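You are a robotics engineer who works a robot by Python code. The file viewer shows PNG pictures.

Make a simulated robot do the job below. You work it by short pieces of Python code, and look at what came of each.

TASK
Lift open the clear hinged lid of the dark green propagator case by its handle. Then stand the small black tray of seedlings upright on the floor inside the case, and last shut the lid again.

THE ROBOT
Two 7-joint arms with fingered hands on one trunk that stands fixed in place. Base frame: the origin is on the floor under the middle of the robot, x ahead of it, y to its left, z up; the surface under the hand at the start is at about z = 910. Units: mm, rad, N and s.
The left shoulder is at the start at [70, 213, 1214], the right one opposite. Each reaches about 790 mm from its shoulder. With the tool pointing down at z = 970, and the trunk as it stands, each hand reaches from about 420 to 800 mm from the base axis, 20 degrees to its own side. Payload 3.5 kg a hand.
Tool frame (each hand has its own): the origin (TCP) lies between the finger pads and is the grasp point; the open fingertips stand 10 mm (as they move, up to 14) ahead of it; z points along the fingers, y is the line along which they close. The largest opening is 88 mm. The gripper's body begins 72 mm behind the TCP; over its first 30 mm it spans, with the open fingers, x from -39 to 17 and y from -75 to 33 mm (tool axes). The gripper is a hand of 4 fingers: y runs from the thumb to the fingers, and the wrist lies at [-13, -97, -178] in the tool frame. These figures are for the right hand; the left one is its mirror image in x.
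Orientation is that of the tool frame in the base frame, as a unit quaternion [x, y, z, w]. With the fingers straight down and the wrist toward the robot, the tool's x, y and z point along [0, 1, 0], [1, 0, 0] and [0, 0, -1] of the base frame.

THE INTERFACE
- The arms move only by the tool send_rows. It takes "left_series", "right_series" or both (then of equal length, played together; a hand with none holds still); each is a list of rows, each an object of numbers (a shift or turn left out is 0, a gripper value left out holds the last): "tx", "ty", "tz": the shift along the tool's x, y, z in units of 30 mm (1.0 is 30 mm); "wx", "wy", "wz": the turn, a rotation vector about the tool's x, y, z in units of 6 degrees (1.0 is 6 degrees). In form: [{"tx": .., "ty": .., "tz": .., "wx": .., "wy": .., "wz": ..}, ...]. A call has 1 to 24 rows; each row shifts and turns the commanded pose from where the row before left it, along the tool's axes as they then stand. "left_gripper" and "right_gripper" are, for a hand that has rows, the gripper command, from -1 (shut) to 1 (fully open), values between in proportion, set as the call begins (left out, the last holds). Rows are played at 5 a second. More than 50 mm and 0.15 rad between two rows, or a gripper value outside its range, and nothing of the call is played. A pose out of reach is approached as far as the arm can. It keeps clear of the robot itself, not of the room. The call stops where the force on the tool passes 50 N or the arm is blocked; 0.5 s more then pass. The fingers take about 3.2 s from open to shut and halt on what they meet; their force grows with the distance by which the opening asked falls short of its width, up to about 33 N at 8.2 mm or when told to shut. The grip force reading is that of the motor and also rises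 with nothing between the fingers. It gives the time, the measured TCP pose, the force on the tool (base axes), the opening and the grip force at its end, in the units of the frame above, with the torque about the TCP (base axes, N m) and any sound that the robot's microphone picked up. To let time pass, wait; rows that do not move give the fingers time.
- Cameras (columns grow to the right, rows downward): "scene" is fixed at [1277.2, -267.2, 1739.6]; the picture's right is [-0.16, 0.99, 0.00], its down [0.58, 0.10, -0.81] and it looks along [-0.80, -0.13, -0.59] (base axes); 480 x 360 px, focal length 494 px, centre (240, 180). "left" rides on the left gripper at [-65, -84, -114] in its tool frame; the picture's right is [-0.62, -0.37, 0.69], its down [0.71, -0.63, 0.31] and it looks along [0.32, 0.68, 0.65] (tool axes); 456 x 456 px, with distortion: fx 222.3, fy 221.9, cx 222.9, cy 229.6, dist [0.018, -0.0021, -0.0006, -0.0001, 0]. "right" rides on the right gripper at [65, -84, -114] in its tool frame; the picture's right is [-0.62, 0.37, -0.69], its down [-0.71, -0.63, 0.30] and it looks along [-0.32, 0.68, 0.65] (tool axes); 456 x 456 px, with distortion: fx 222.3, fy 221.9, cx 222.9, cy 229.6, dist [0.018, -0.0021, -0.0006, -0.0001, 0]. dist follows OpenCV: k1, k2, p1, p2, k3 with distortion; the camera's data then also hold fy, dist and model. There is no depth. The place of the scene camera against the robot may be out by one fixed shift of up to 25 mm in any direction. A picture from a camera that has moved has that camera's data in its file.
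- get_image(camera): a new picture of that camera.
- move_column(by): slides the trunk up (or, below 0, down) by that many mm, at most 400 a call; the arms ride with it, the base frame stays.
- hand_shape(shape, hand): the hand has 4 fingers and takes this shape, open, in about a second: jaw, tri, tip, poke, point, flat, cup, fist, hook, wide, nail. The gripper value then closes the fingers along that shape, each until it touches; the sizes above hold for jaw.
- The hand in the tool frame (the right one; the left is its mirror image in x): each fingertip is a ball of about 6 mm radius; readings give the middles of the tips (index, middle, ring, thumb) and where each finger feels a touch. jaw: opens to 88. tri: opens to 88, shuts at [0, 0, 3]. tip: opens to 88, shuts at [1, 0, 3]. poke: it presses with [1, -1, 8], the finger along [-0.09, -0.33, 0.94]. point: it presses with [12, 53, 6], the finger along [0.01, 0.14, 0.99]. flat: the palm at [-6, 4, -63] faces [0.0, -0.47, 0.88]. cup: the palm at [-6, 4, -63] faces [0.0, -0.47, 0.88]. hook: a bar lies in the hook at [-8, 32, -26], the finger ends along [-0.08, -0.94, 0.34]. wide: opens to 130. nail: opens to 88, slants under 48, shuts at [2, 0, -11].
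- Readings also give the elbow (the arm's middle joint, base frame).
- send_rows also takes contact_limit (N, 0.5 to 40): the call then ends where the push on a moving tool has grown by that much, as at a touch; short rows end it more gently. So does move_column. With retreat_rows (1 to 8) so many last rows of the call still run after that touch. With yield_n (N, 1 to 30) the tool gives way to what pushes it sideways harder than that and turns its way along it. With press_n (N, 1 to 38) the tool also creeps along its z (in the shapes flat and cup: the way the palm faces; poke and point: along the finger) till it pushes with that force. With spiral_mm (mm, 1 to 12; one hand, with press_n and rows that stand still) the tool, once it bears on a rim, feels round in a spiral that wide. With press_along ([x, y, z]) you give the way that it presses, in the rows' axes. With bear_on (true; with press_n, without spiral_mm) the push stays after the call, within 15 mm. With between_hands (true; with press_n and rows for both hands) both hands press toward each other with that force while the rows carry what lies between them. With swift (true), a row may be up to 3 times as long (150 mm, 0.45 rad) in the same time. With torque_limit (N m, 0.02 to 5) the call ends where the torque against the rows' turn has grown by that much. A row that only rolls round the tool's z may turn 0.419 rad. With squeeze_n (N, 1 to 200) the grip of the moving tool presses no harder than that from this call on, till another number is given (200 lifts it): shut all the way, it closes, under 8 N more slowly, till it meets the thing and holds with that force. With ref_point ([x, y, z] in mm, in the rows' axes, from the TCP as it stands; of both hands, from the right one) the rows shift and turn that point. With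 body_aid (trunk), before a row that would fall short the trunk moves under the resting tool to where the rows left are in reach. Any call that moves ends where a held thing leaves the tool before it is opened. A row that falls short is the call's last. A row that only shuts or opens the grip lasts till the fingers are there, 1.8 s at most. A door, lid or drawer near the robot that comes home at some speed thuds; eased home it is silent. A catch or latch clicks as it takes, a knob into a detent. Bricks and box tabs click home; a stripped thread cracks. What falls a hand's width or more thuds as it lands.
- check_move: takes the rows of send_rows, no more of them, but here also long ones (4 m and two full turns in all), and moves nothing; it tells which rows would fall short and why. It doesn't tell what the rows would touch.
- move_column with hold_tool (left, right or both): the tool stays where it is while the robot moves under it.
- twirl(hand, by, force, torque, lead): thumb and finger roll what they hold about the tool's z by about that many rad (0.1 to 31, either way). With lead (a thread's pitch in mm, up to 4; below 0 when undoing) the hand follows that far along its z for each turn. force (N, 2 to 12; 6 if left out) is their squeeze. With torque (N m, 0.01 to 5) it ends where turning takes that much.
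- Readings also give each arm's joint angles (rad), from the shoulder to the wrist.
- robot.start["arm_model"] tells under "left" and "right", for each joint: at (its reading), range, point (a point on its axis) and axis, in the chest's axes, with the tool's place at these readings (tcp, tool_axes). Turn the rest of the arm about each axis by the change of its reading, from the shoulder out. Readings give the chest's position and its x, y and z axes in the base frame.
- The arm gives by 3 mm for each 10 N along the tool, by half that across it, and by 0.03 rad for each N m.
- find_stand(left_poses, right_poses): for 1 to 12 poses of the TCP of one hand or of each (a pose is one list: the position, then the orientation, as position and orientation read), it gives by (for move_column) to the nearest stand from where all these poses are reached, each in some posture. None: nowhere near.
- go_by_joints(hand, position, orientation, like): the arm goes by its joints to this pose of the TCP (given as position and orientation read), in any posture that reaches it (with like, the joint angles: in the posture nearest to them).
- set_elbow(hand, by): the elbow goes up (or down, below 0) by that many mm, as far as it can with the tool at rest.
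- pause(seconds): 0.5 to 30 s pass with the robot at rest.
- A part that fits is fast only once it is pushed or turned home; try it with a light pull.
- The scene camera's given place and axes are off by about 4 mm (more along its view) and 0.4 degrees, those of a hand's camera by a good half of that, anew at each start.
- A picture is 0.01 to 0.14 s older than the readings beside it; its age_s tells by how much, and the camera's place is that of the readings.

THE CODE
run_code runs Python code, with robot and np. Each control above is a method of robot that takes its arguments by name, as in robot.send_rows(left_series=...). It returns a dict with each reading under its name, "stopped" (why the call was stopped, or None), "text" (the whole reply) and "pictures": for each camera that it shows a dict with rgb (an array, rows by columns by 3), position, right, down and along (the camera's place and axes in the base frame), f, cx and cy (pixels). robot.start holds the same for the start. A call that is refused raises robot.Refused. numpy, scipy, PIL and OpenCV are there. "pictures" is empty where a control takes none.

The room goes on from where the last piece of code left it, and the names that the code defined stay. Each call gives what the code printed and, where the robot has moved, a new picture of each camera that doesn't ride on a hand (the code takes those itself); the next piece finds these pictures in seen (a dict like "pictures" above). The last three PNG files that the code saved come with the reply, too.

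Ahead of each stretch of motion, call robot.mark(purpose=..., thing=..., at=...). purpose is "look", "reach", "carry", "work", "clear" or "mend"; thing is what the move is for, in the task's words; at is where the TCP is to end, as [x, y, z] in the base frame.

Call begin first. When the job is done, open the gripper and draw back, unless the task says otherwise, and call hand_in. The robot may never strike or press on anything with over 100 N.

Request:
begin()

```text
The code runs in /workdir/runs/start0.
t: 0.0
left_position: [462.5, -73.7, 1286.7]
left_orientation: [0.708, 0.707, -0.001, -0.001]
left_wrist_force: [0.0, 0.3, 0.3]
left_wrist_torque: [-0.02, -0.01, 0.01]
left_finger_gap: 87.7
left_grasp_force: 0.2
left_shape: jaw
left_fingertips: [[-5.4, 49.1, 2.3], [9.2, 49.4, 2.6], [23.0, 50.0, -0.5], [0.9, -49.9, 0.5]]
left_joint angles: [2.813, -0.192, 1.023, 1.356, 1.026, -0.707, 0.012]
left_elbow: [176.5, 130.0, 1482.2]
right_position: [363.7, -428.1, 1286.0]
right_orientation: [0.707, 0.707, 0.0, -0.001]
right_wrist_force: [1.0, 0.4, 0.3]
right_wrist_torque: [-0.04, 0.03, 0.02]
right_finger_gap: 87.4
right_grasp_force: 0.1
right_shape: jaw
right_fingertips: [[4.9, 49.2, 2.1], [-8.2, 49.4, 3.2], [-22.9, 49.6, -0.5], [-0.7, -50.3, 1.2]]
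right_joint angles: [2.955, -0.079, -1.274, 1.806, -1.155, -0.66, -0.187]
right_elbow: [134.1, -216.8, 1503.9]
trunk travel left (down, up): [-777.0, 63.0]
chest position: [3.0, -1.8, 1213.8]
chest axes: [[1.0, 0.0, -0.002], [0.0, 1.0, 0.0015], [0.002, -0.0015, 1.0]]
at 0 s; pictures: scene
```

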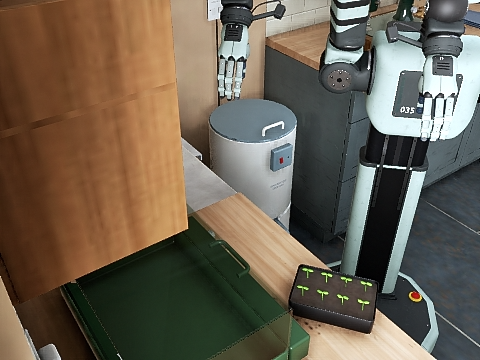

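```python
from PIL import Image
import json
print(robot.start.keys())
print(robot.start['arm_model'])
def save(p,name,s=2):
    im=Image.fromarray(np.asarray(p['rgb']).astype(np.uint8)); im=im.resize((im.width*s,im.height*s),Image.LANCZOS); im.save(name)
P0={}
for c in ['scene','left','right']:
    r=robot.get_image(camera=c)
    p=r['pictures'][c]; P0[c]=p
    print(c,{k:v for k,v in p.items() if k!='rgb'})
    save(p,c+'0.png',3 if c=='scene' else 2)
```

```text
dict_keys(['stopped', 'text', 't', 'left_position', 'left_orientation', 'left_wrist_force', 'left_wrist_torque', 'left_finger_gap', 'left_grasp_force', 'left_shape', 'left_fingertips', 'left_joint angles', 'left_elbow', 'right_position', 'right_orientation', 'right_wrist_force', 'right_wrist_torque', 'right_finger_gap', 'right_grasp_force', 'right_shape', 'right_fingertips', 'right_joint angles', 'right_elbow', 'trunk travel left (down, up)', 'chest position', 'chest axes', 'pictures', 'arm_model'])
{'left': {'at': [2.81295, -0.19216, 1.02189, 1.35664, 1.02538, -0.70651, 0.01204], 'range': [[-1.15192, 2.96706], [-0.40143, 2.56563], [-2.56563, 2.56563], [0.03491, 2.51327], [-1.46608, 1.46608], [-2.00713, 2.00713], [-3.00197, 3.00197]], 'point': [[67.6, 147.2, 0.1], [67.6, 214.7, 0.0], [95.4, 197.9, 82.3], [173.3, 134.5, 265.1], [290.0, -56.1, 267.7], [360.6, -56.7, 252.3], [393.8, -56.8, 208.4]], 'axis': [[0.0, -1.0, 0.0015], [-0.9471, 0.0005, 0.3209], [-0.315, 0.1897, -0.93], [0.84, 0.5118, -0.1801], [0.2139, -0.0074, 0.9768], [-0.0095, -0.9999, -0.0055], [-0.6042, 0.0014, 0.7969]], 'slides': [False, False, False, False, False, False, False], 'tcp': [458.0, -69.6, 74.8], 'tool_axes': [[-0.0002, 1.0, -0.0019], [1.0, 0.0002, 0.003], [0.003, -0.0019, -1.0]]}, 'right': {'at': [2.95449, -0.07924, -1.27374, 1.80729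, -1.15611, -0.65904, -0.18658], 'range': [[-1.15192, 2.96706], [-0.40143, 2.56563], [-2.56563, 2.56563], [0.03491, 2.51327], [-1.46608, 1.46608], [-2.00713, 2.00713], [-3.00197, 3.00197]], 'point': [[67.6, -143.6, 0.5], [67.6, -211.1, 0.6], [83.8, -204.0, 87.3], [130.4, -214.9, 290.3], [193.1, -428.6, 271.9], [262.3, -436.9, 252.7], [295.5, -436.9, 208.8]], 'axis': [[0.0, -1.0, 0.0015], [0.9829, -0.0003, -0.184], [0.1835, 0.0806, 0.9797], [0.9356, 0.2915, -0.1992], [-0.249, 0.1449, -0.9576], [-0.1479, -0.9828, -0.1102], [0.6042, -0.0016, -0.7968]], 'slides': [False, False, False, False, False, False, False], 'tcp': [359.7, -424.6, 75.1], 'tool_axes': [[0.0, 1.0, -0.0019], [1.0, 0.0, 0.003], [0.003, -0.0019, -1.0]]}}
scene {'position': array([1277.2, -267.2, 1739.6]), 'right': array([-0.1611,  0.9869,  0.    ]), 'down': array([ 0.5837,  0.0953, -0.8064]), 'along': array([-0.7958, -0.1299, -0.5914]), 'f': 494.5, 'cx': 240.0, 'cy': 180.0, 'age_s': 0.125}
left {'position': array([ 379.8, -138. , 1399.7]), 'right': array([-0.37  , -0.6193, -0.6925]), 'down': array([-0.6309,  0.7147, -0.3021]), 'along': array([ 0.682 ,  0.3251, -0.6552]), 'f': 222.3, 'cx': 222.9, 'cy': 229.6, 'fy': 221.9, 'dist': array([ 0.018 , -0.0021, -0.0006, -0.0001,  0.    ]), 'model': 'radial', 'age_s': 0.109}
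right {'position': array([ 281.2, -363.9, 1400. ]), 'right': array([ 0.3686, -0.6204,  0.6923]), 'down': array([-0.6301, -0.7143, -0.3046]), 'along': array([ 0.6835, -0.3238, -0.6542]), 'f': 222.3, 'cx': 222.9, 'cy': 229.6, 'fy': 221.9, 'dist': array([ 0.018 , -0.0021, -0.0006, -0.0001,  0.    ]), 'model': 'radial', 'age_s': 0.124}
at 0 s; pictures: scene0.png, left0.png, right0.png
```

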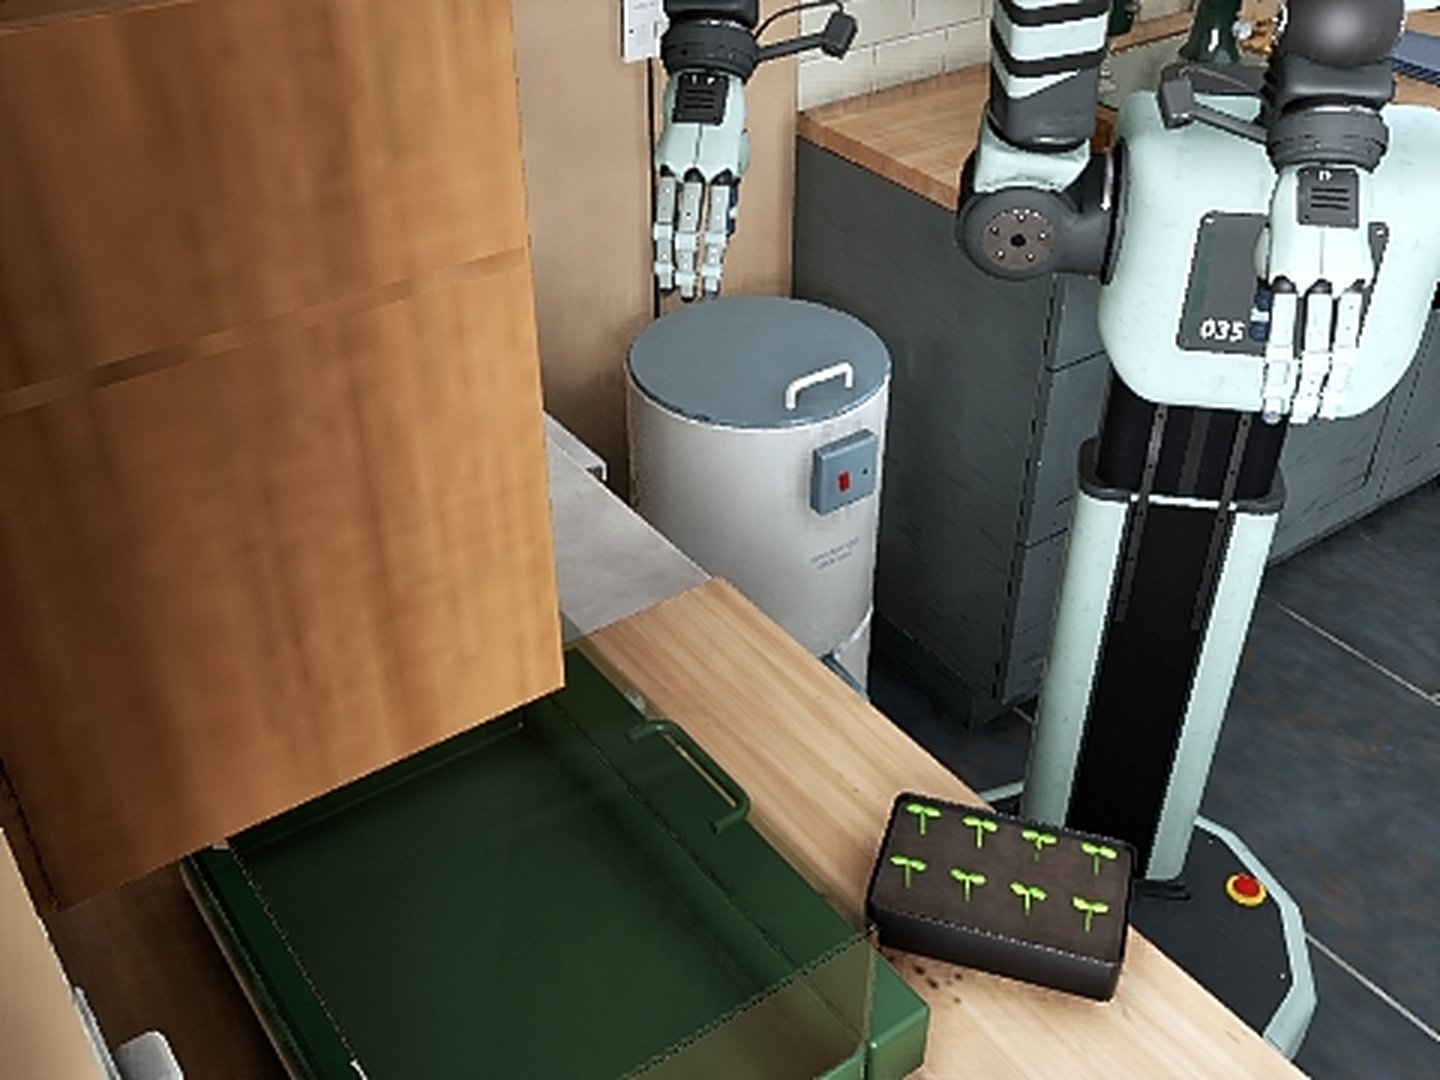

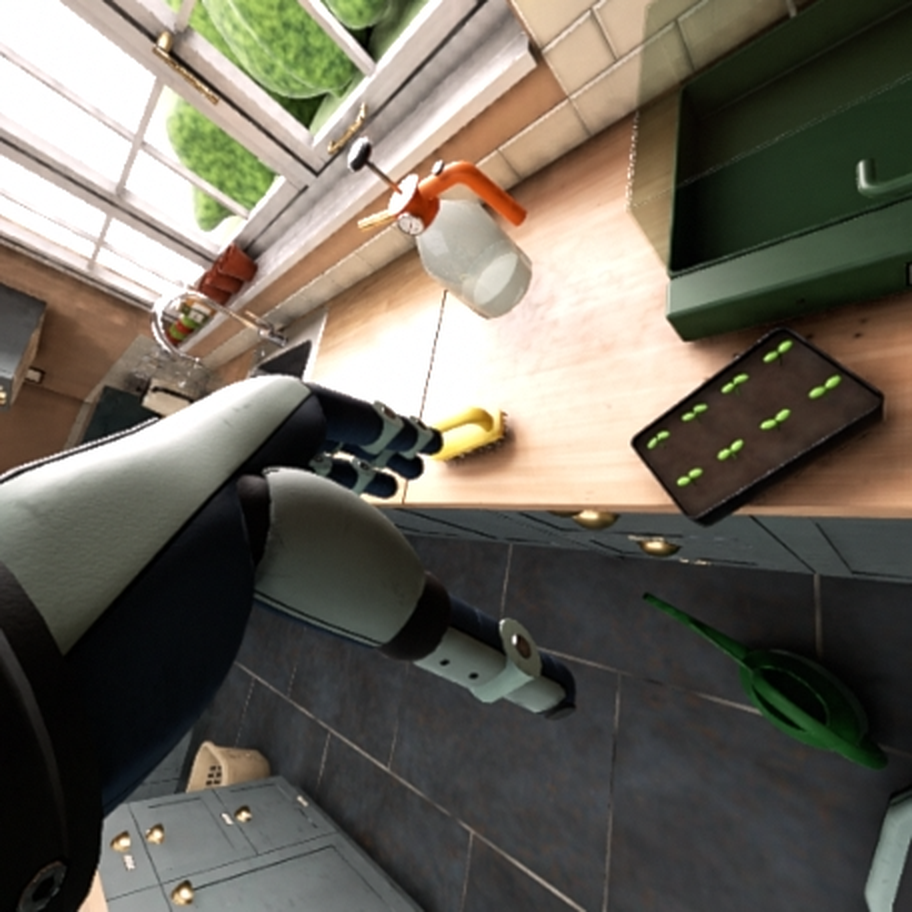

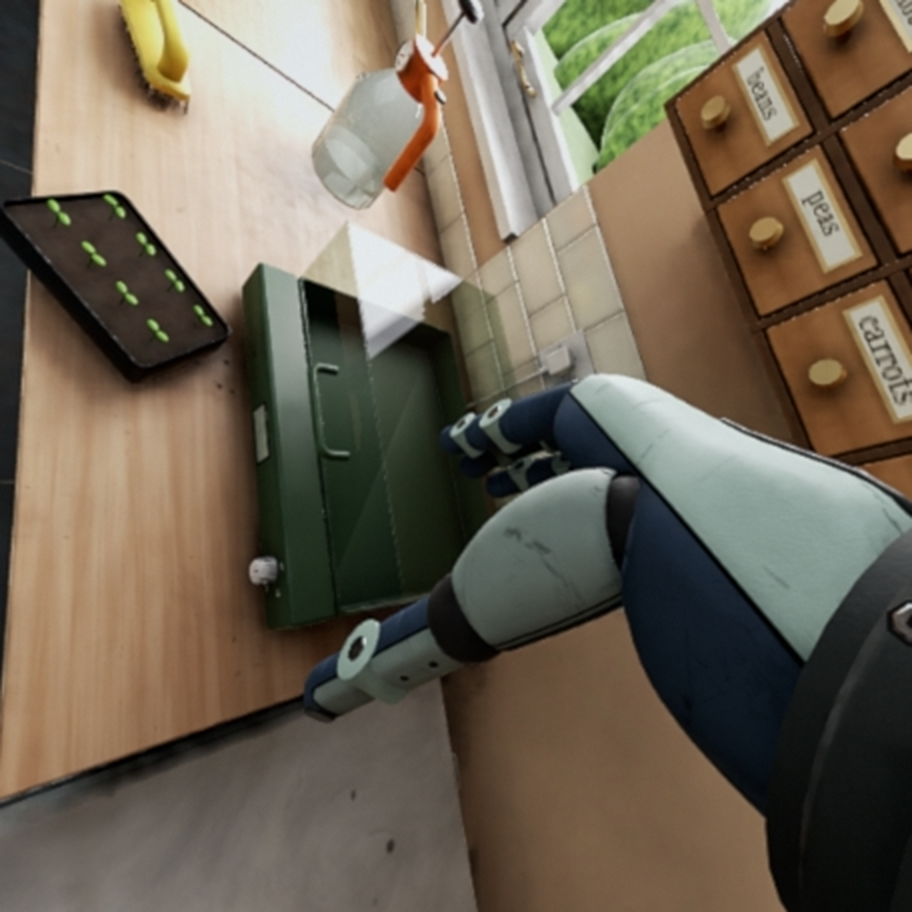

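```python
import cv2
from PIL import ImageDraw
from scipy.spatial.transform import Rotation as R
def Kd(p):
    K=np.array([[p['f'],0,p['cx']],[0,p.get('fy',p['f']),p['cy']],[0,0,1.]]); d=np.array(p.get('dist',np.zeros(5)),float)
    return K,d
def ray(p,u,v):
    K,d=Kd(p)
    x,y=cv2.undistortPoints(np.array([[[u,v]]],float),K,d)[0,0]
    r=x*np.array(p['right'])+y*np.array(p['down'])+np.array(p['along'])
    return np.array(p['position'],float),r/np.linalg.norm(r)
def onz(p,u,v,z):
    o,r=ray(p,u,v); return o+r*(z-o[2])/r[2]
def proj(p,X):
    X=np.atleast_2d(np.array(X,float))-np.array(p['position'])
    c=np.stack([X@np.array(p['right']),X@np.array(p['down']),X@np.array(p['along'])],1)
    K,d=Kd(p)
    return cv2.projectPoints(c,np.zeros(3),np.zeros(3),K,d)[0][:,0]
def tri(obs):
    A=np.zeros((3,3));b=np.zeros(3)
    for p,u,v in obs:
        o,r=ray(p,u,v);M=np.eye(3)-np.outer(r,r);A+=M;b+=M@o
    X=np.linalg.solve(A,b)
    return X.round(1),[ (proj(p,X)[0]-[u,v]).round(1).tolist() for p,u,v in obs]
def crop(p,box,name,s=6,gamma=1.0,step=20,lines=None,pts=None):
    x0,y0,x1,y1=box
    a=np.asarray(p['rgb']).astype(float)/255
    a=(a**gamma*255).astype(np.uint8)
    im=Image.fromarray(a).crop(box).resize(((x1-x0)*s,(y1-y0)*s),Image.BICUBIC)
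    d=ImageDraw.Draw(im)
    f=lambda u,v:((u-x0+.5)*s,(v-y0+.5)*s)
    for x in range((x0+step-1)//step*step,x1,step):
        d.line([f(x,y0-.5),f(x,y0+2)],fill=(255,255,0)); d.text((f(x,y0)[0]+2,8),str(x),fill=(255,0,0))
    for y in range((y0+step-1)//step*step,y1,step):
        d.line([f(x0-.5,y),f(x0+2,y)],fill=(255,255,0)); d.text((10,f(x0,y)[1]),str(y),fill=(255,0,0))
    for x in range((x0+step-1)//step*step,x1,step):
        for y in range((y0+step-1)//step*step,y1,step):
            a_,b_=f(x,y); d.ellipse([a_-1,b_-1,a_+1,b_+1],fill=(255,0,255))
    if lines:
        for L in lines:
            L=np.array(L,float)
            Q=np.concatenate([np.linspace(L[i],L[i+1],8) for i in range(len(L)-1)])
            d.line([f(*q) for q in proj(p,Q)],fill=(0,255,255))
    if pts is not None:
        for q in proj(p,pts):
            a_,b_=f(*q); d.ellipse([a_-3,b_-3,a_+3,b_+3],outline=(255,0,0))
    im.save(name)
crop(P0['scene'],(160,190,400,360),'a.png',6,0.6)
crop(P0['left'],(296,0,456,280),'b.png',5,0.6)
crop(P0['right'],(90,90,300,330),'c.png',6,0.6)
```

```text
at 0 s; pictures: a.png, b.png, c.png
```

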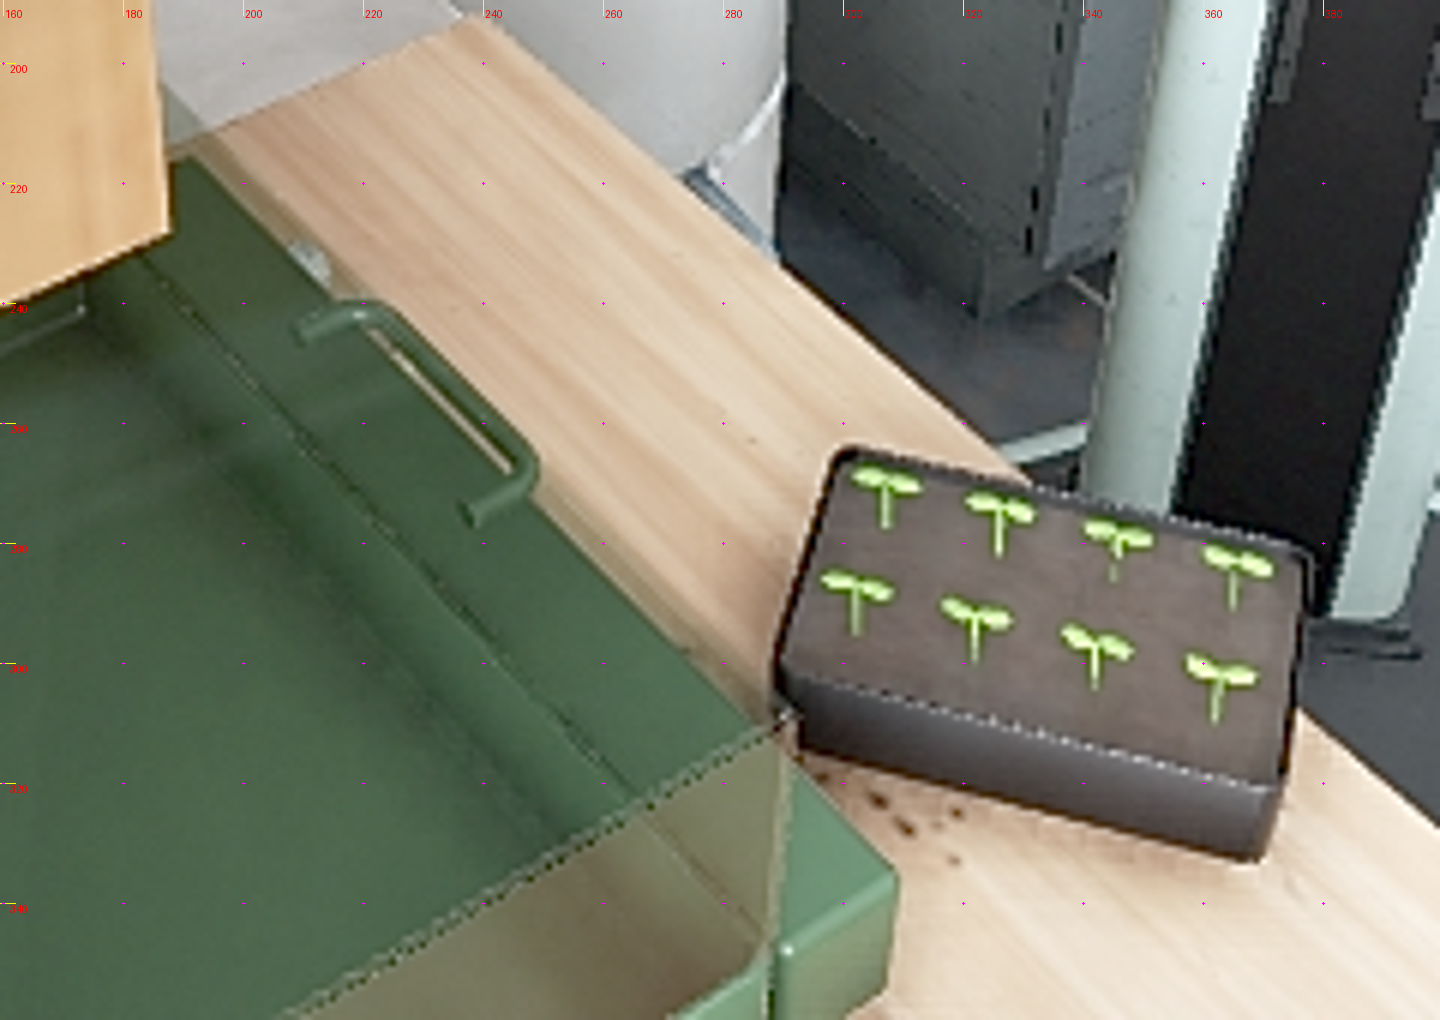

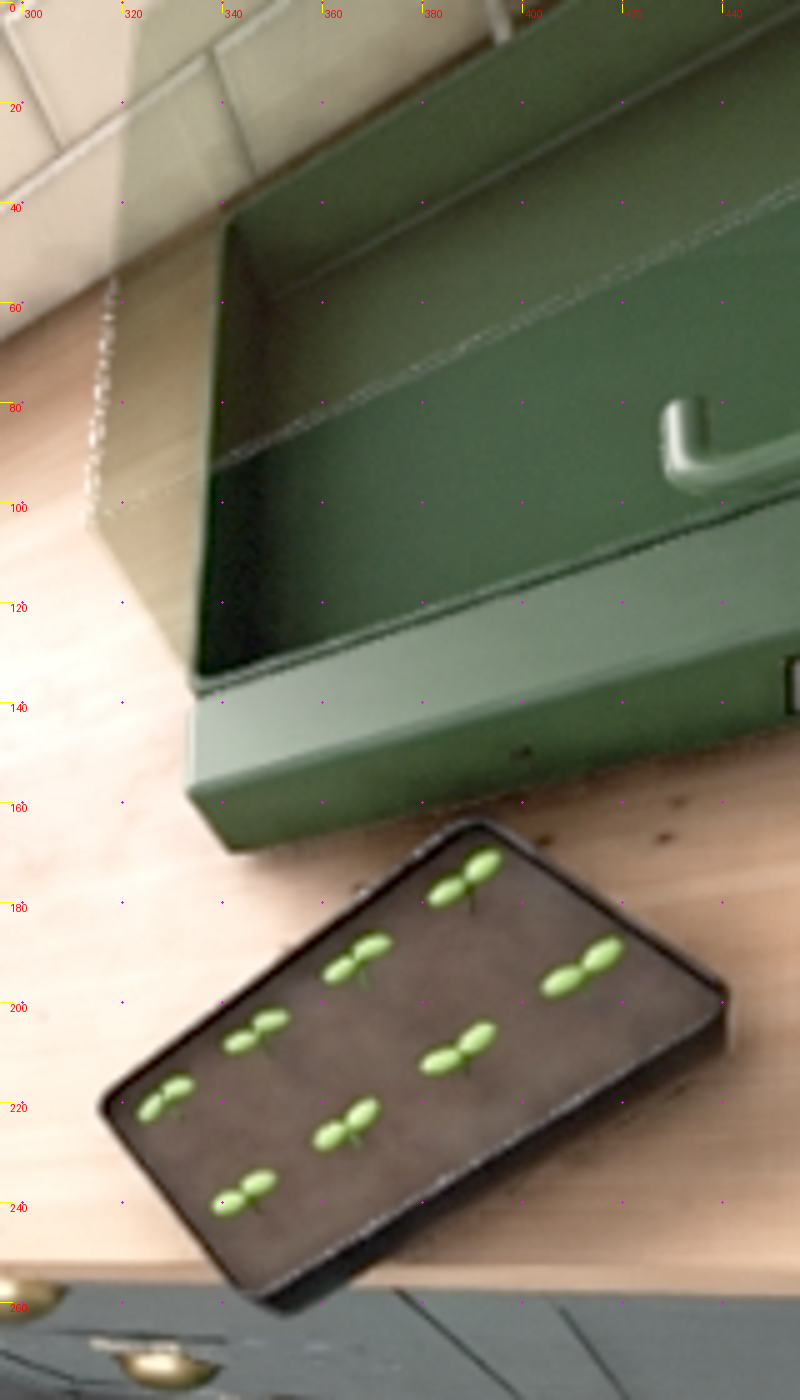

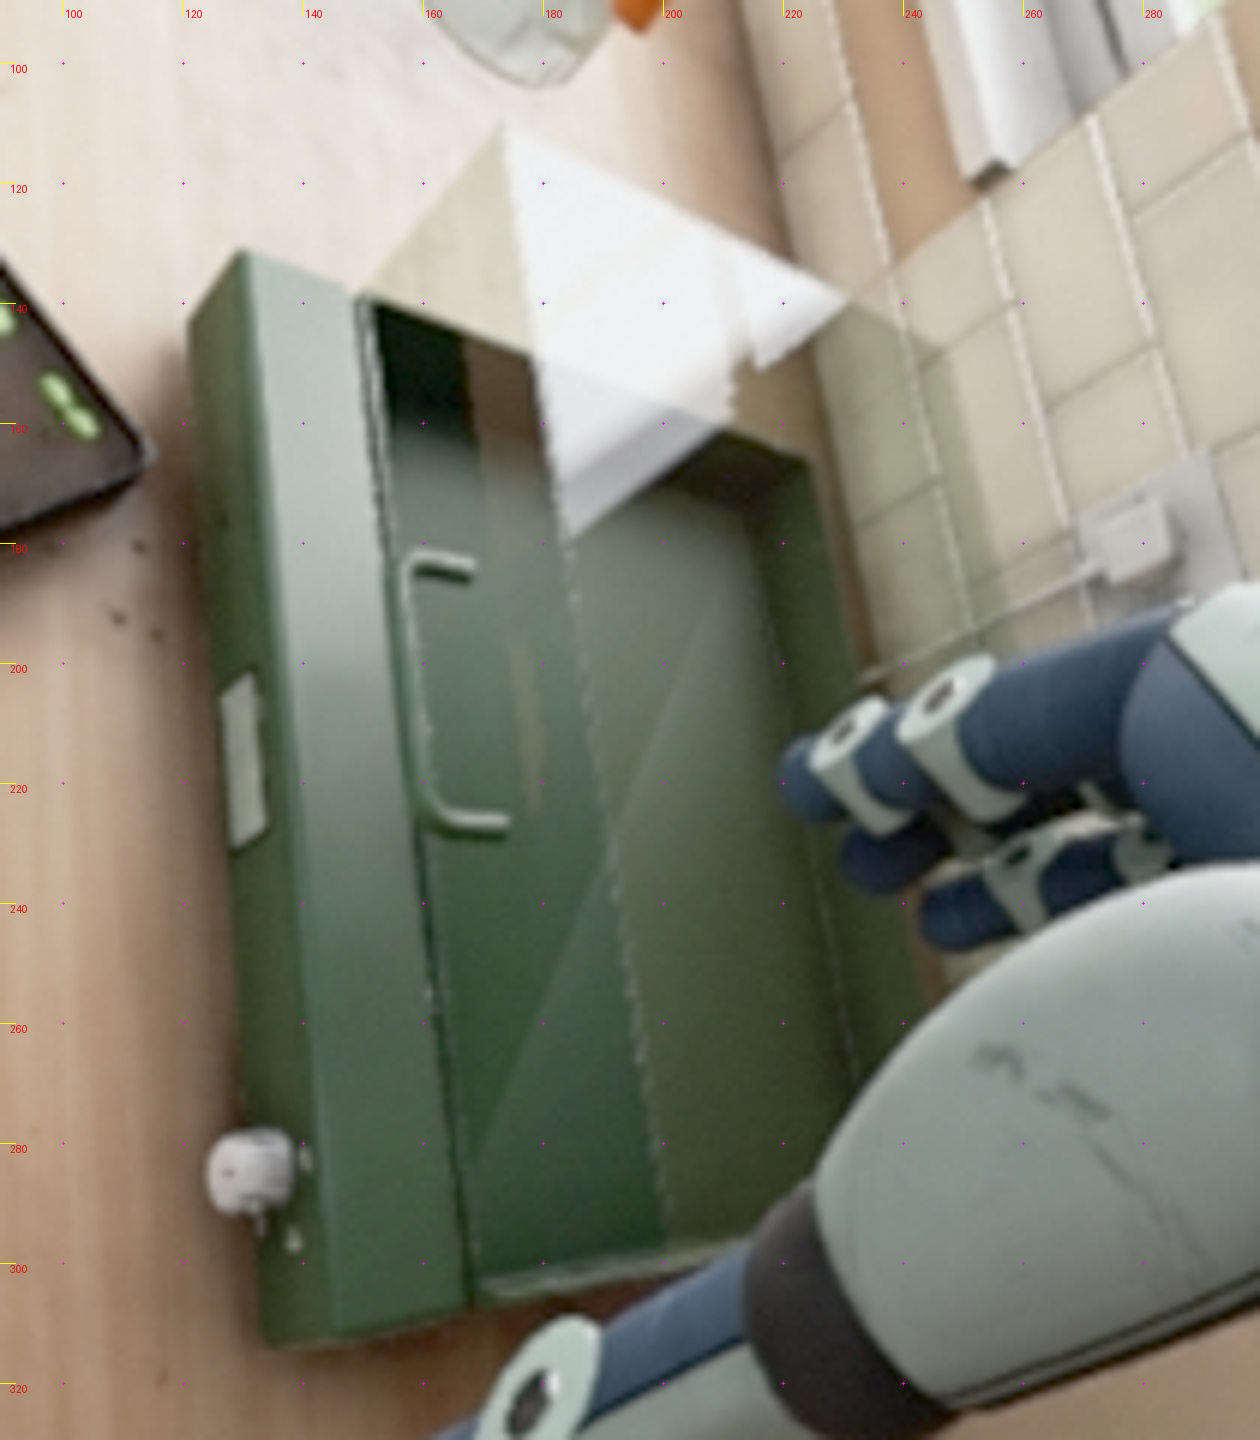

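```python
crop(P0['scene'],(0,190,220,360),'a.png',6,0.5)
crop(P0['right'],(0,70,140,210),'b.png',8,0.6)
crop(P0['right'],(270,0,456,260),'c.png',5,0.7)
```

```text
at 0 s; pictures: a.png, b.png, c.png
```

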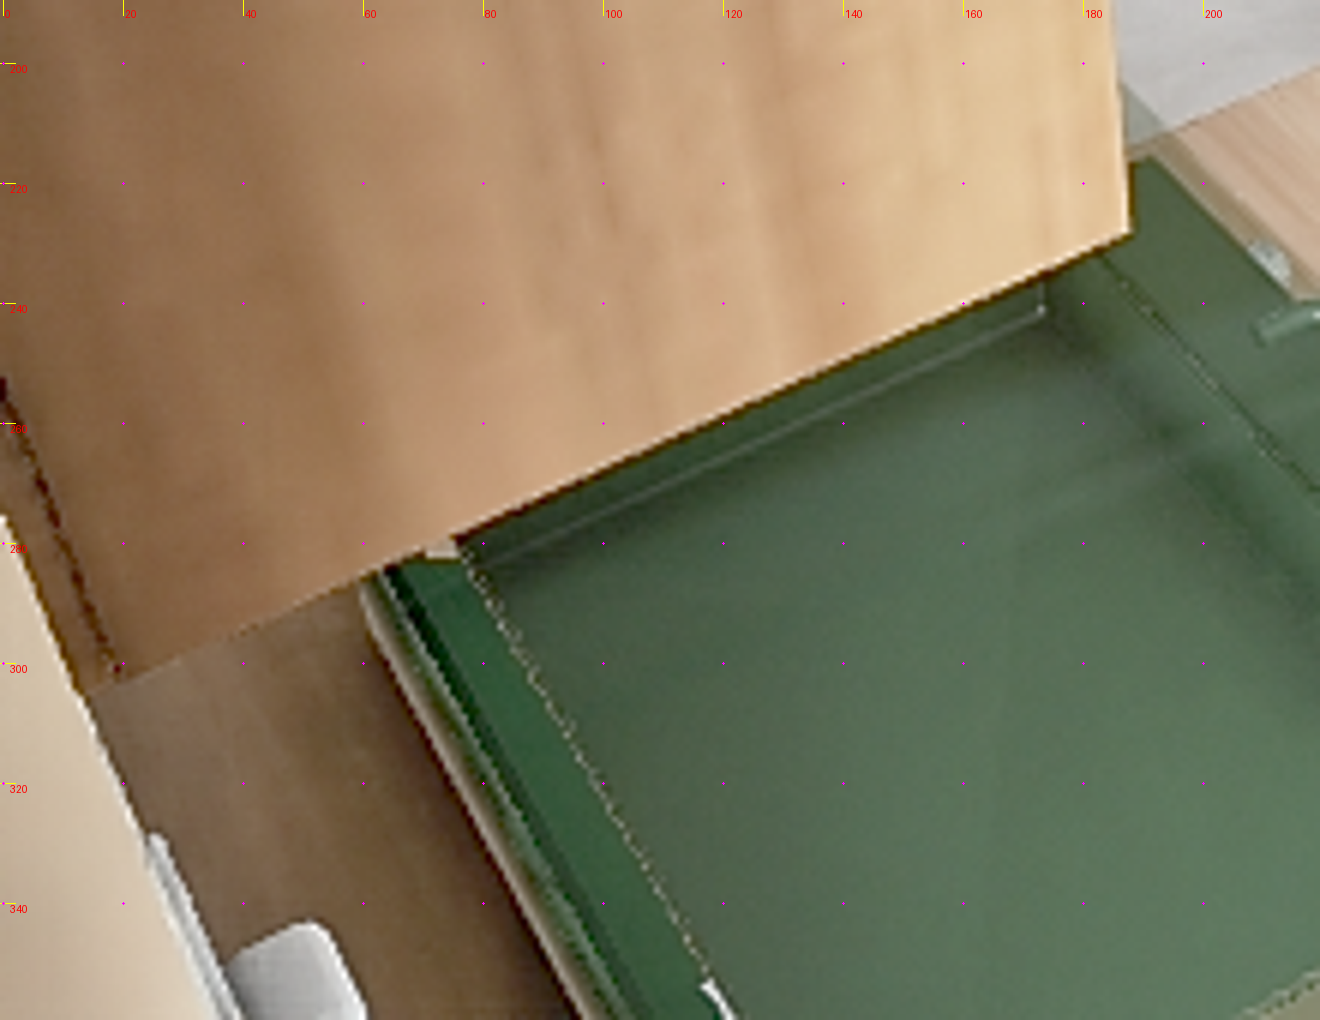

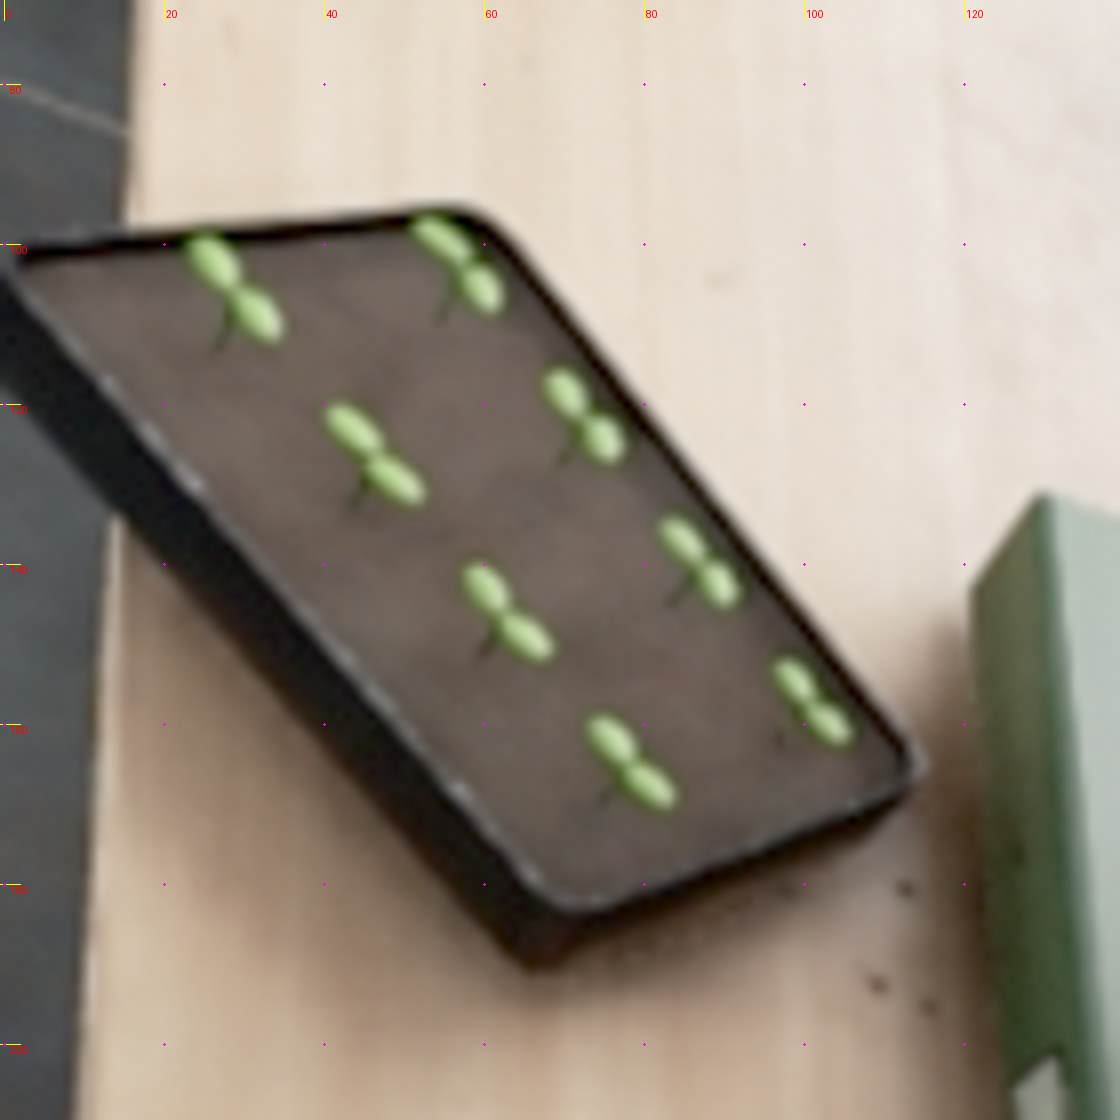

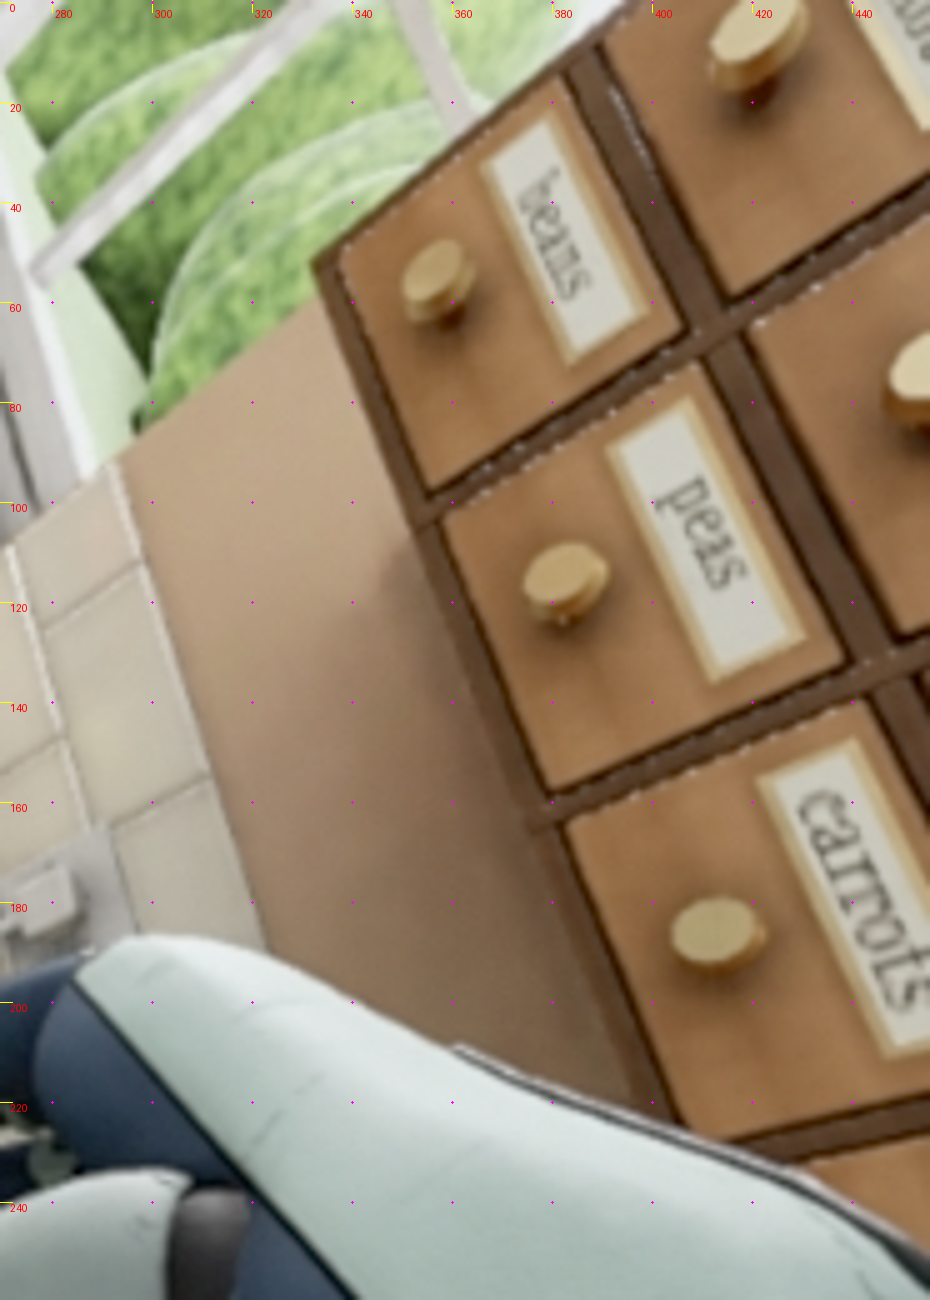

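```python
S,L,Rr=P0['scene'],P0['left'],P0['right']
def cv(p,x0,y0,s): return lambda X,Y:(p,x0+X/s-.5,y0+Y/s-.5)
s1=cv(S,160,190,6); s2=cv(S,0,190,6); l1=cv(L,296,0,5); r1=cv(Rr,90,90,6); r2=cv(Rr,0,70,8); r3=cv(Rr,270,0,5)
O={}
for i,(a,b,c) in enumerate(zip([(887,481),(1000,507),(1118,533),(1238,561),(857,586),(976,613),(1097,642),(1221,671)],[(581,967),(457,1049),(346,1124),(243,1193),(464,878),(356,958),(256,1031),(165,1098)],[(631,762),(508,612),(375,454),(236,288),(812,702),(699,562),(585,416),(462,263)])):
    O['seed%d'%i]=[s1(*a),l1(*b),r2(*c)]
O['panelFLtop']=[s1(893,873),l1(190,792),r1(242,250)]
O['panelFLbot']=[s1(886,990),l1(232,852),r1(190,322)]
O['lidFLtop']=[s1(790,712),l1(90,520),r1(503,124)]
O['lidFLbot']=[s1(770,950),l1(194,688),r1(362,292)]
O['hLatt']=[s1(470,515),l1(686,405),r1(472,572)]
O['hLcor']=[s1(528,472),l1(690,475),r1(412,562)]
O['hRatt']=[s1(303,330),r1(508,826)]
O['hRcor']=[s1(372,312),r1(438,822)]
O['baseBL']=[l1(227,218),r1(808,460)]
O['panelFRtop']=[s1(190,157),r1(335,1342)]
O['cab']=[s2(1132,232),r3(312,265)]
O['crumb1']=[s1(879,799),l1(665,838),r2(878,984)]
O['crumb2']=[s1(906,827),l1(679,802),r2(929,1004)]
O['crumb3']=[s1(956,813),l1(545,841),r2(906,887)]
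O['trayNR']=[s1(842,450),l1(728,998),r2(560,912)]
O['trayFR']=[s1(777,668),l1(478,820),r2(922,770)]
O['trayFL']=[s1(1275,790),l1(101,1105),r2(480,210)]
O['trayNL']=[s1(1308,555),l1(250,1298),r2(5,260)]
for k,v in O.items():
    print(k,tri(v), tri(v[1:])[0] if len(v)==3 else '')
```

```text
seed0 (array([ 544.6, -246.2,  980.4]), [[-0.7, 0.0], [0.7, 1.7], [1.1, -0.9]]) [ 545.2 -247.   979.3]
seed1 (array([ 550.5, -207.5,  980.2]), [[-0.8, 0.0], [0.5, 1.6], [1.0, -0.9]]) [ 551.  -208.3  979.2]
seed2 (array([ 555.9, -168.3,  980. ]), [[-1.2, 0.0], [0.1, 1.8], [1.0, -1.0]]) [ 556.  -169.6  979.8]
seed3 (array([ 561.8, -128.9,  979.3]), [[-1.5, 0.1], [-0.1, 1.8], [0.9, -1.1]]) [ 561.6 -130.5  979.4]
seed4 (array([ 593.5, -253.4,  979.9]), [[-0.6, -0.0], [0.5, 1.5], [1.0, -0.7]]) [ 593.6 -254.   979.7]
seed5 (array([ 598.7, -214.2,  979.9]), [[-0.8, -0.1], [0.2, 1.6], [1.1, -0.7]]) [ 598.3 -215.1  980.5]
seed6 (array([ 604.7, -175.2,  979.7]), [[-1.1, -0.0], [-0.0, 1.6], [0.9, -0.7]]) [ 604.1 -176.4  980.4]
seed7 (array([ 610.4, -136. ,  979.4]), [[-1.4, -0.0], [-0.3, 1.7], [1.0, -0.7]]) [ 609.1 -137.8  981. ]
panelFLtop (array([ 704.9, -234.8,  979.1]), [[-0.2, -0.1], [0.3, 1.1], [0.9, -0.3]]) [ 703.7 -235.   980.4]
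panelFLbot (array([ 707.5, -233.6,  924.7]), [[-0.8, -0.4], [-0.5, 1.3], [0.8, -0.1]]) [ 703.6 -234.6  929.4]
lidFLtop (array([ 738.7, -269.8, 1088. ]), [[-0.0, -0.1], [0.3, 1.2], [0.9, -0.2]]) [ 736.9 -269.7 1089.4]
lidFLbot (array([ 739.5, -269.4,  981.4]), [[-0.2, -0.1], [0.4, 1.2], [1.0, -0.3]]) [ 738.2 -269.4  982.8]
hLatt (array([ 630.6, -377.3, 1032.1]), [[-0.2, 0.0], [0.6, 1.1], [0.6, -0.5]]) [ 631.2 -377.8 1031.4]
hLcor (array([ 611.5, -360.7, 1033.2]), [[0.2, 0.5], [2.2, -0.3], [0.4, -0.9]]) [ 615.4 -361.8 1028.3]
hRatt (array([ 558.8, -446.3, 1034.6]), [[0.2, 0.1], [0.1, 0.1]]) 
hRcor (array([ 542.1, -427. , 1030.8]), [[-0.5, -0.1], [-0.4, -0.3]]) 
baseBL (array([ 924.8, -456. ,  983.3]), [[0.4, 0.8], [0.5, -0.3]]) 
panelFRtop (array([ 414.4, -523.1,  979.2]), [[0.8, 0.3], [0.9, 0.6]]) 
cab (array([ 874. , -391.7, 1365.2]), [[0.6, 0.2], [0.3, 0.2]]) 
crumb1 (array([ 600.8, -286.8,  896.8]), [[-23.4, -8.0], [-18.8, 13.6], [-5.5, -7.0]]) [ 582.7 -309.6  924.5]
crumb2 (array([ 608.2, -291.5,  898.8]), [[-30.4, -10.7], [-23.2, 16.6], [-7.6, -9.9]]) [ 589.1 -321.6  925. ]
crumb3 (array([ 620.7, -265.7,  915.1]), [[-26.3, -7.0], [-15.6, 12.5], [-7.2, -9.7]]) [ 611.6 -293.   924.7]
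trayNR (array([ 515.4, -262.2,  962.9]), [[-0.5, 0.1], [1.5, 2.2], [1.7, -1.1]]) [ 516.2 -262.9  961. ]
trayFR (array([ 616.5, -276.8,  961.6]), [[-0.4, -0.2], [-0.1, 1.4], [0.9, -0.2]]) [ 614.9 -277.1  964. ]
trayFL (array([ 639.6, -116.9,  960.6]), [[-1.1, -0.3], [-0.7, 1.5], [1.1, 0.1]]) [ 635.3 -119.6  966.5]
trayNL (array([ 538.9, -102.6,  961.4]), [[-2.0, 0.2], [-0.3, 1.9], [0.5, -1.5]]) [ 539.1 -104.6  960.7]
at 0 s; pictures: none, as the robot has not moved
```

```python
from scipy.optimize import least_squares
for k in ['crumb1','crumb2','crumb3']: 
    if len(O[k])==3: O[k]=O[k][1:]
def adj(p,x):
    q=dict(p); Rm=R.from_rotvec(x[3:6]).as_matrix()
    q['position']=np.array(p['position'])+x[:3]
    for k in ['right','down','along']: q[k]=Rm@np.array(p[k])
    return q
keys=[k for k in O if not k.startswith('tray') and 'cor' not in k and k!='panelFLbot']
cams=[S,L,Rr]
def idx(p): return [i for i,c in enumerate(cams) if c is p][0]
def res(x):
    cs=[adj(c,x[6*i:6*i+6]) for i,c in enumerate(cams)]
    r=[]
    for j,k in enumerate(keys):
        X=x[18+3*j:21+3*j]
        for p,u,v in O[k]: r+=list((proj(cs[idx(p)],X)[0]-[u,v])/0.35)
    r+=list(x[0:3]/10)+list(x[3:6]/0.005)+list(x[6:9]/1.7)+list(x[9:12]/0.003)+list(x[12:15]/1.7)+list(x[15:18]/0.003)
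    return np.array(r)
x0=np.concatenate([np.zeros(18)]+[tri(O[k])[0] for k in keys])
sol=least_squares(res,x0,x_scale='jac'); x=sol.x
print(sol.cost, x[:18].reshape(3,6).round(4))
CS=[adj(c,x[6*i:6*i+6]) for i,c in enumerate(cams)]; xS=x[:6].copy()
PT={k:tri([(CS[idx(p)],u,v) for p,u,v in O[k]]) for k in O}
for k in PT: print(k,PT[k])
PT={k:v[0] for k,v in PT.items()}
U=PT['panelFLtop']-PT['panelFRtop'];U[2]=0;print(np.linalg.norm(U));U/=np.linalg.norm(U);D=np.array([U[1],-U[0],0]);Z=np.array([0,0,1.])
C0=PT['lidFLbot']*[1,1,0]
cs=lambda X:np.array([(X-C0)@U,(X-C0)@D,X[2]]).round(1)
print(U,D)
for k in PT: print(k,cs(PT[k]))
print('wall',cs(onz(CS[0],*s2(85,695)[1:],PT['cab'][2])))
print('wall/counter',cs(onz(CS[2],*r1(770,190)[1:],925)),cs(onz(CS[1],*l1(0,345)[1:],925)))
print('counter edge',cs(onz(CS[2],*r2(130,200)[1:],925)),cs(onz(CS[0],*s1(780,265)[1:],925)),cs(onz(CS[1],*l1(600,1268)[1:],925)))
print('lid top back',cs(onz(CS[0],*s2(465,555)[1:],1088)),cs(onz(CS[0],*s2(690,950)[1:],1088)),cs(onz(CS[2],*r1(945,355)[1:],1088)))
```

```text
10.559866151912722 [[-3.2594e+00 -2.5785e+00 -4.3673e+00  3.0000e-03 -5.1000e-03  3.2000e-03]
 [-1.3219e+00  1.1787e+00 -3.9250e-01  1.1000e-03  1.3000e-03 -5.0000e-04]
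 [ 1.4161e+00 -1.1042e+00  5.1870e-01 -1.9000e-03  2.0000e-04 -1.8000e-03]]
seed0 (array([ 547.2, -247.5,  974.7]), [[0.0, 0.0], [0.0, 0.1], [0.1, -0.0]])
seed1 (array([ 553. , -208.5,  974.8]), [[0.1, 0.1], [0.1, -0.0], [0.1, -0.0]])
seed2 (array([ 558.3, -169.1,  974.8]), [[-0.1, 0.0], [-0.1, 0.1], [-0.0, -0.1]])
seed3 (array([ 564.1, -129.5,  974.5]), [[-0.2, 0.1], [-0.1, 0.1], [-0.1, -0.2]])
seed4 (array([ 596.3, -254.7,  974.7]), [[0.0, 0.0], [0.0, 0.1], [0.1, -0.0]])
seed5 (array([ 601.5, -215.3,  974.9]), [[-0.0, -0.0], [-0.1, 0.2], [0.1, 0.0]])
seed6 (array([ 607.3, -176.1,  975. ]), [[-0.1, 0.0], [-0.1, 0.1], [-0.0, -0.0]])
seed7 (array([ 612.8, -136.8,  975. ]), [[-0.2, -0.0], [-0.2, 0.2], [-0.0, -0.1]])
panelFLtop (array([ 707.9, -236. ,  975. ]), [[0.4, 0.1], [0.2, -0.2], [0.1, 0.1]])
panelFLbot (array([ 710.4, -234.8,  920.2]), [[-0.3, -0.2], [-0.6, 0.1], [-0.1, 0.2]])
lidFLtop (array([ 742.2, -271.3, 1084.8]), [[0.5, 0.1], [0.1, -0.1], [0.2, 0.2]])
lidFLbot (array([ 742.7, -270.7,  977.5]), [[0.2, 0.1], [0.2, 0.1], [0.2, -0.1]])
hLatt (array([ 633.9, -379.5, 1027.3]), [[-0.2, -0.1], [-0.5, 0.0], [-0.3, 0.0]])
hLcor (array([ 614.8, -362.8, 1028.3]), [[0.3, 0.5], [1.1, -1.4], [-0.5, -0.3]])
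hRatt (array([ 563.7, -448.9, 1030.2]), [[-0.2, -0.0], [-0.2, -0.2]])
hRcor (array([ 546.9, -429.6, 1026.1]), [[-0.8, -0.2], [-0.7, -0.5]])
baseBL (array([ 931.5, -459.6,  977.8]), [[-0.0, -0.0], [-0.1, -0.0]])
panelFRtop (array([ 417.9, -526.8,  972. ]), [[0.3, 0.1], [0.3, 0.2]])
cab (array([ 879.8, -393.2, 1365.1]), [[-0.2, -0.1], [-0.1, -0.1]])
crumb1 (array([ 585. , -310.9,  919.3]), [[-0.0, -0.0], [-0.0, -0.0]])
crumb2 (array([ 591.4, -322.9,  919.8]), [[-0.1, -0.1], [-0.1, 0.0]])
crumb3 (array([ 614.4, -294.1,  919.2]), [[-0.1, -0.2], [-0.2, 0.0]])
trayNR (array([ 517.7, -263.6,  956.6]), [[0.1, 0.1], [0.6, 0.6], [0.7, -0.2]])
trayFR (array([ 619.4, -278.2,  956.4]), [[0.0, -0.1], [-0.6, 0.1], [0.0, 0.3]])
trayFL (array([ 642. , -117.6,  956.4]), [[0.0, -0.2], [-0.5, 0.0], [0.1, 0.6]])
trayNL (array([ 540.9, -103.1,  956.5]), [[-0.6, 0.1], [-0.2, 0.1], [-0.6, -0.6]])
410.68800810347506
[0.70613214 0.70808009 0.        ] [ 0.70808009 -0.70613214  0.        ]
seed0 [-121.6 -154.8  974.7]
seed1 [ -89.9 -178.2  974.8]
seed2 [ -58.3 -202.3  974.8]
seed3 [ -26.1 -226.2  974.5]
seed4 [ -92.  -115.   974.7]
seed5 [ -60.5 -139.1  974.9]
seed6 [ -28.6 -162.7  975. ]
seed7 [   3.1 -186.5  975. ]
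panelFLtop [ -0.  -49.1 975. ]
panelFLbot [  2.6 -48.2 920.2]
lidFLtop [-8.0000e-01  1.0000e-01  1.0848e+03]
lidFLbot [  0.    0.  977.5]
hLatt [-1.5390e+02 -2.0000e-01  1.0273e+03]
hLcor [-155.5  -25.5 1028.3]
hRatt [-2.5260e+02 -9.0000e-01  1.0302e+03]
hRcor [-250.8  -26.4 1026.1]
baseBL [-4.000e-01  2.671e+02  9.778e+02]
panelFRtop [-410.7  -49.1  972. ]
cab [  10.1  183.6 1365.1]
crumb1 [-139.8  -83.3  919.3]
crumb2 [-143.8  -70.3  919.8]
crumb3 [-107.2  -74.3  919.2]
trayNR [-153.9 -164.3  956.6]
trayFR [-92.4 -82.  956.4]
trayFL [  37.3 -179.4  956.4]
trayNL [ -23.8 -261.2  956.5]
wall [   7.8  371.3 1365.1]
wall/counter [262.2 351.5 925. ] [153.2 356.3 925. ]
counter edge [  30.5 -241.1  925. ] [-266.3 -232.8  925. ] [-118.5 -240.8  925. ]
lid top back [-255.9  265.5 1088. ] [ -97.3  267.4 1088. ] [  -6.4  253.5 1088. ]
at 0 s; pictures: none, as the robot has not moved
```

```python
def W(u,d,z): return C0+u*U+d*D+z*Z
def avgimg(c,n=5):
    ps=[robot.get_image(camera=c)['pictures'][c] for i in range(n)]
    p=dict(ps[-1]); p['rgb']=np.mean([np.asarray(q['rgb'],float) for q in ps],0); return p
Sa=adj(avgimg('scene'),xS); Ra=adj(avgimg('right'),x[12:18])
crop(Sa,(0,260,140,360),'a.png',10,0.5)
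crop(Ra,(200,120,320,240),'b.png',10,0.8)
def ond(p,u,v,d):
    o,r=ray(p,u,v); return o+r*(d-(o-C0)@D)/(r@D)
for q in [(1205,450),(1080,510),(1240,580)]: print('plate',cs(ond(CS[2],*r1(*q)[1:],358)))
for q in [(1150,497),(1095,528),(1115,585),(1172,560)]: print('plug',cs(ond(CS[2],*r1(*q)[1:],335)))
print(cs(ond(CS[0],*s2(158,835)[1:],356)),cs(ond(CS[0],*s2(320,925)[1:],335)),cs(ond(CS[0],*s2(230,965)[1:],356)))
```

```text
plate [ -68.9  358.  1159. ]
plate [ -63.8  358.  1084.1]
plate [-141.5  358.  1157.8]
plug [ -89.   335.  1134.7]
plug [ -89.5  335.  1101.6]
plug [-123.6  335.  1104.3]
plug [-125.5  335.  1137.1]
[-778.7  356.   459.2] [-241.6  335.   987.3] [-435.2  356.   755.6]
at 0 s; pictures: a.png, b.png
```

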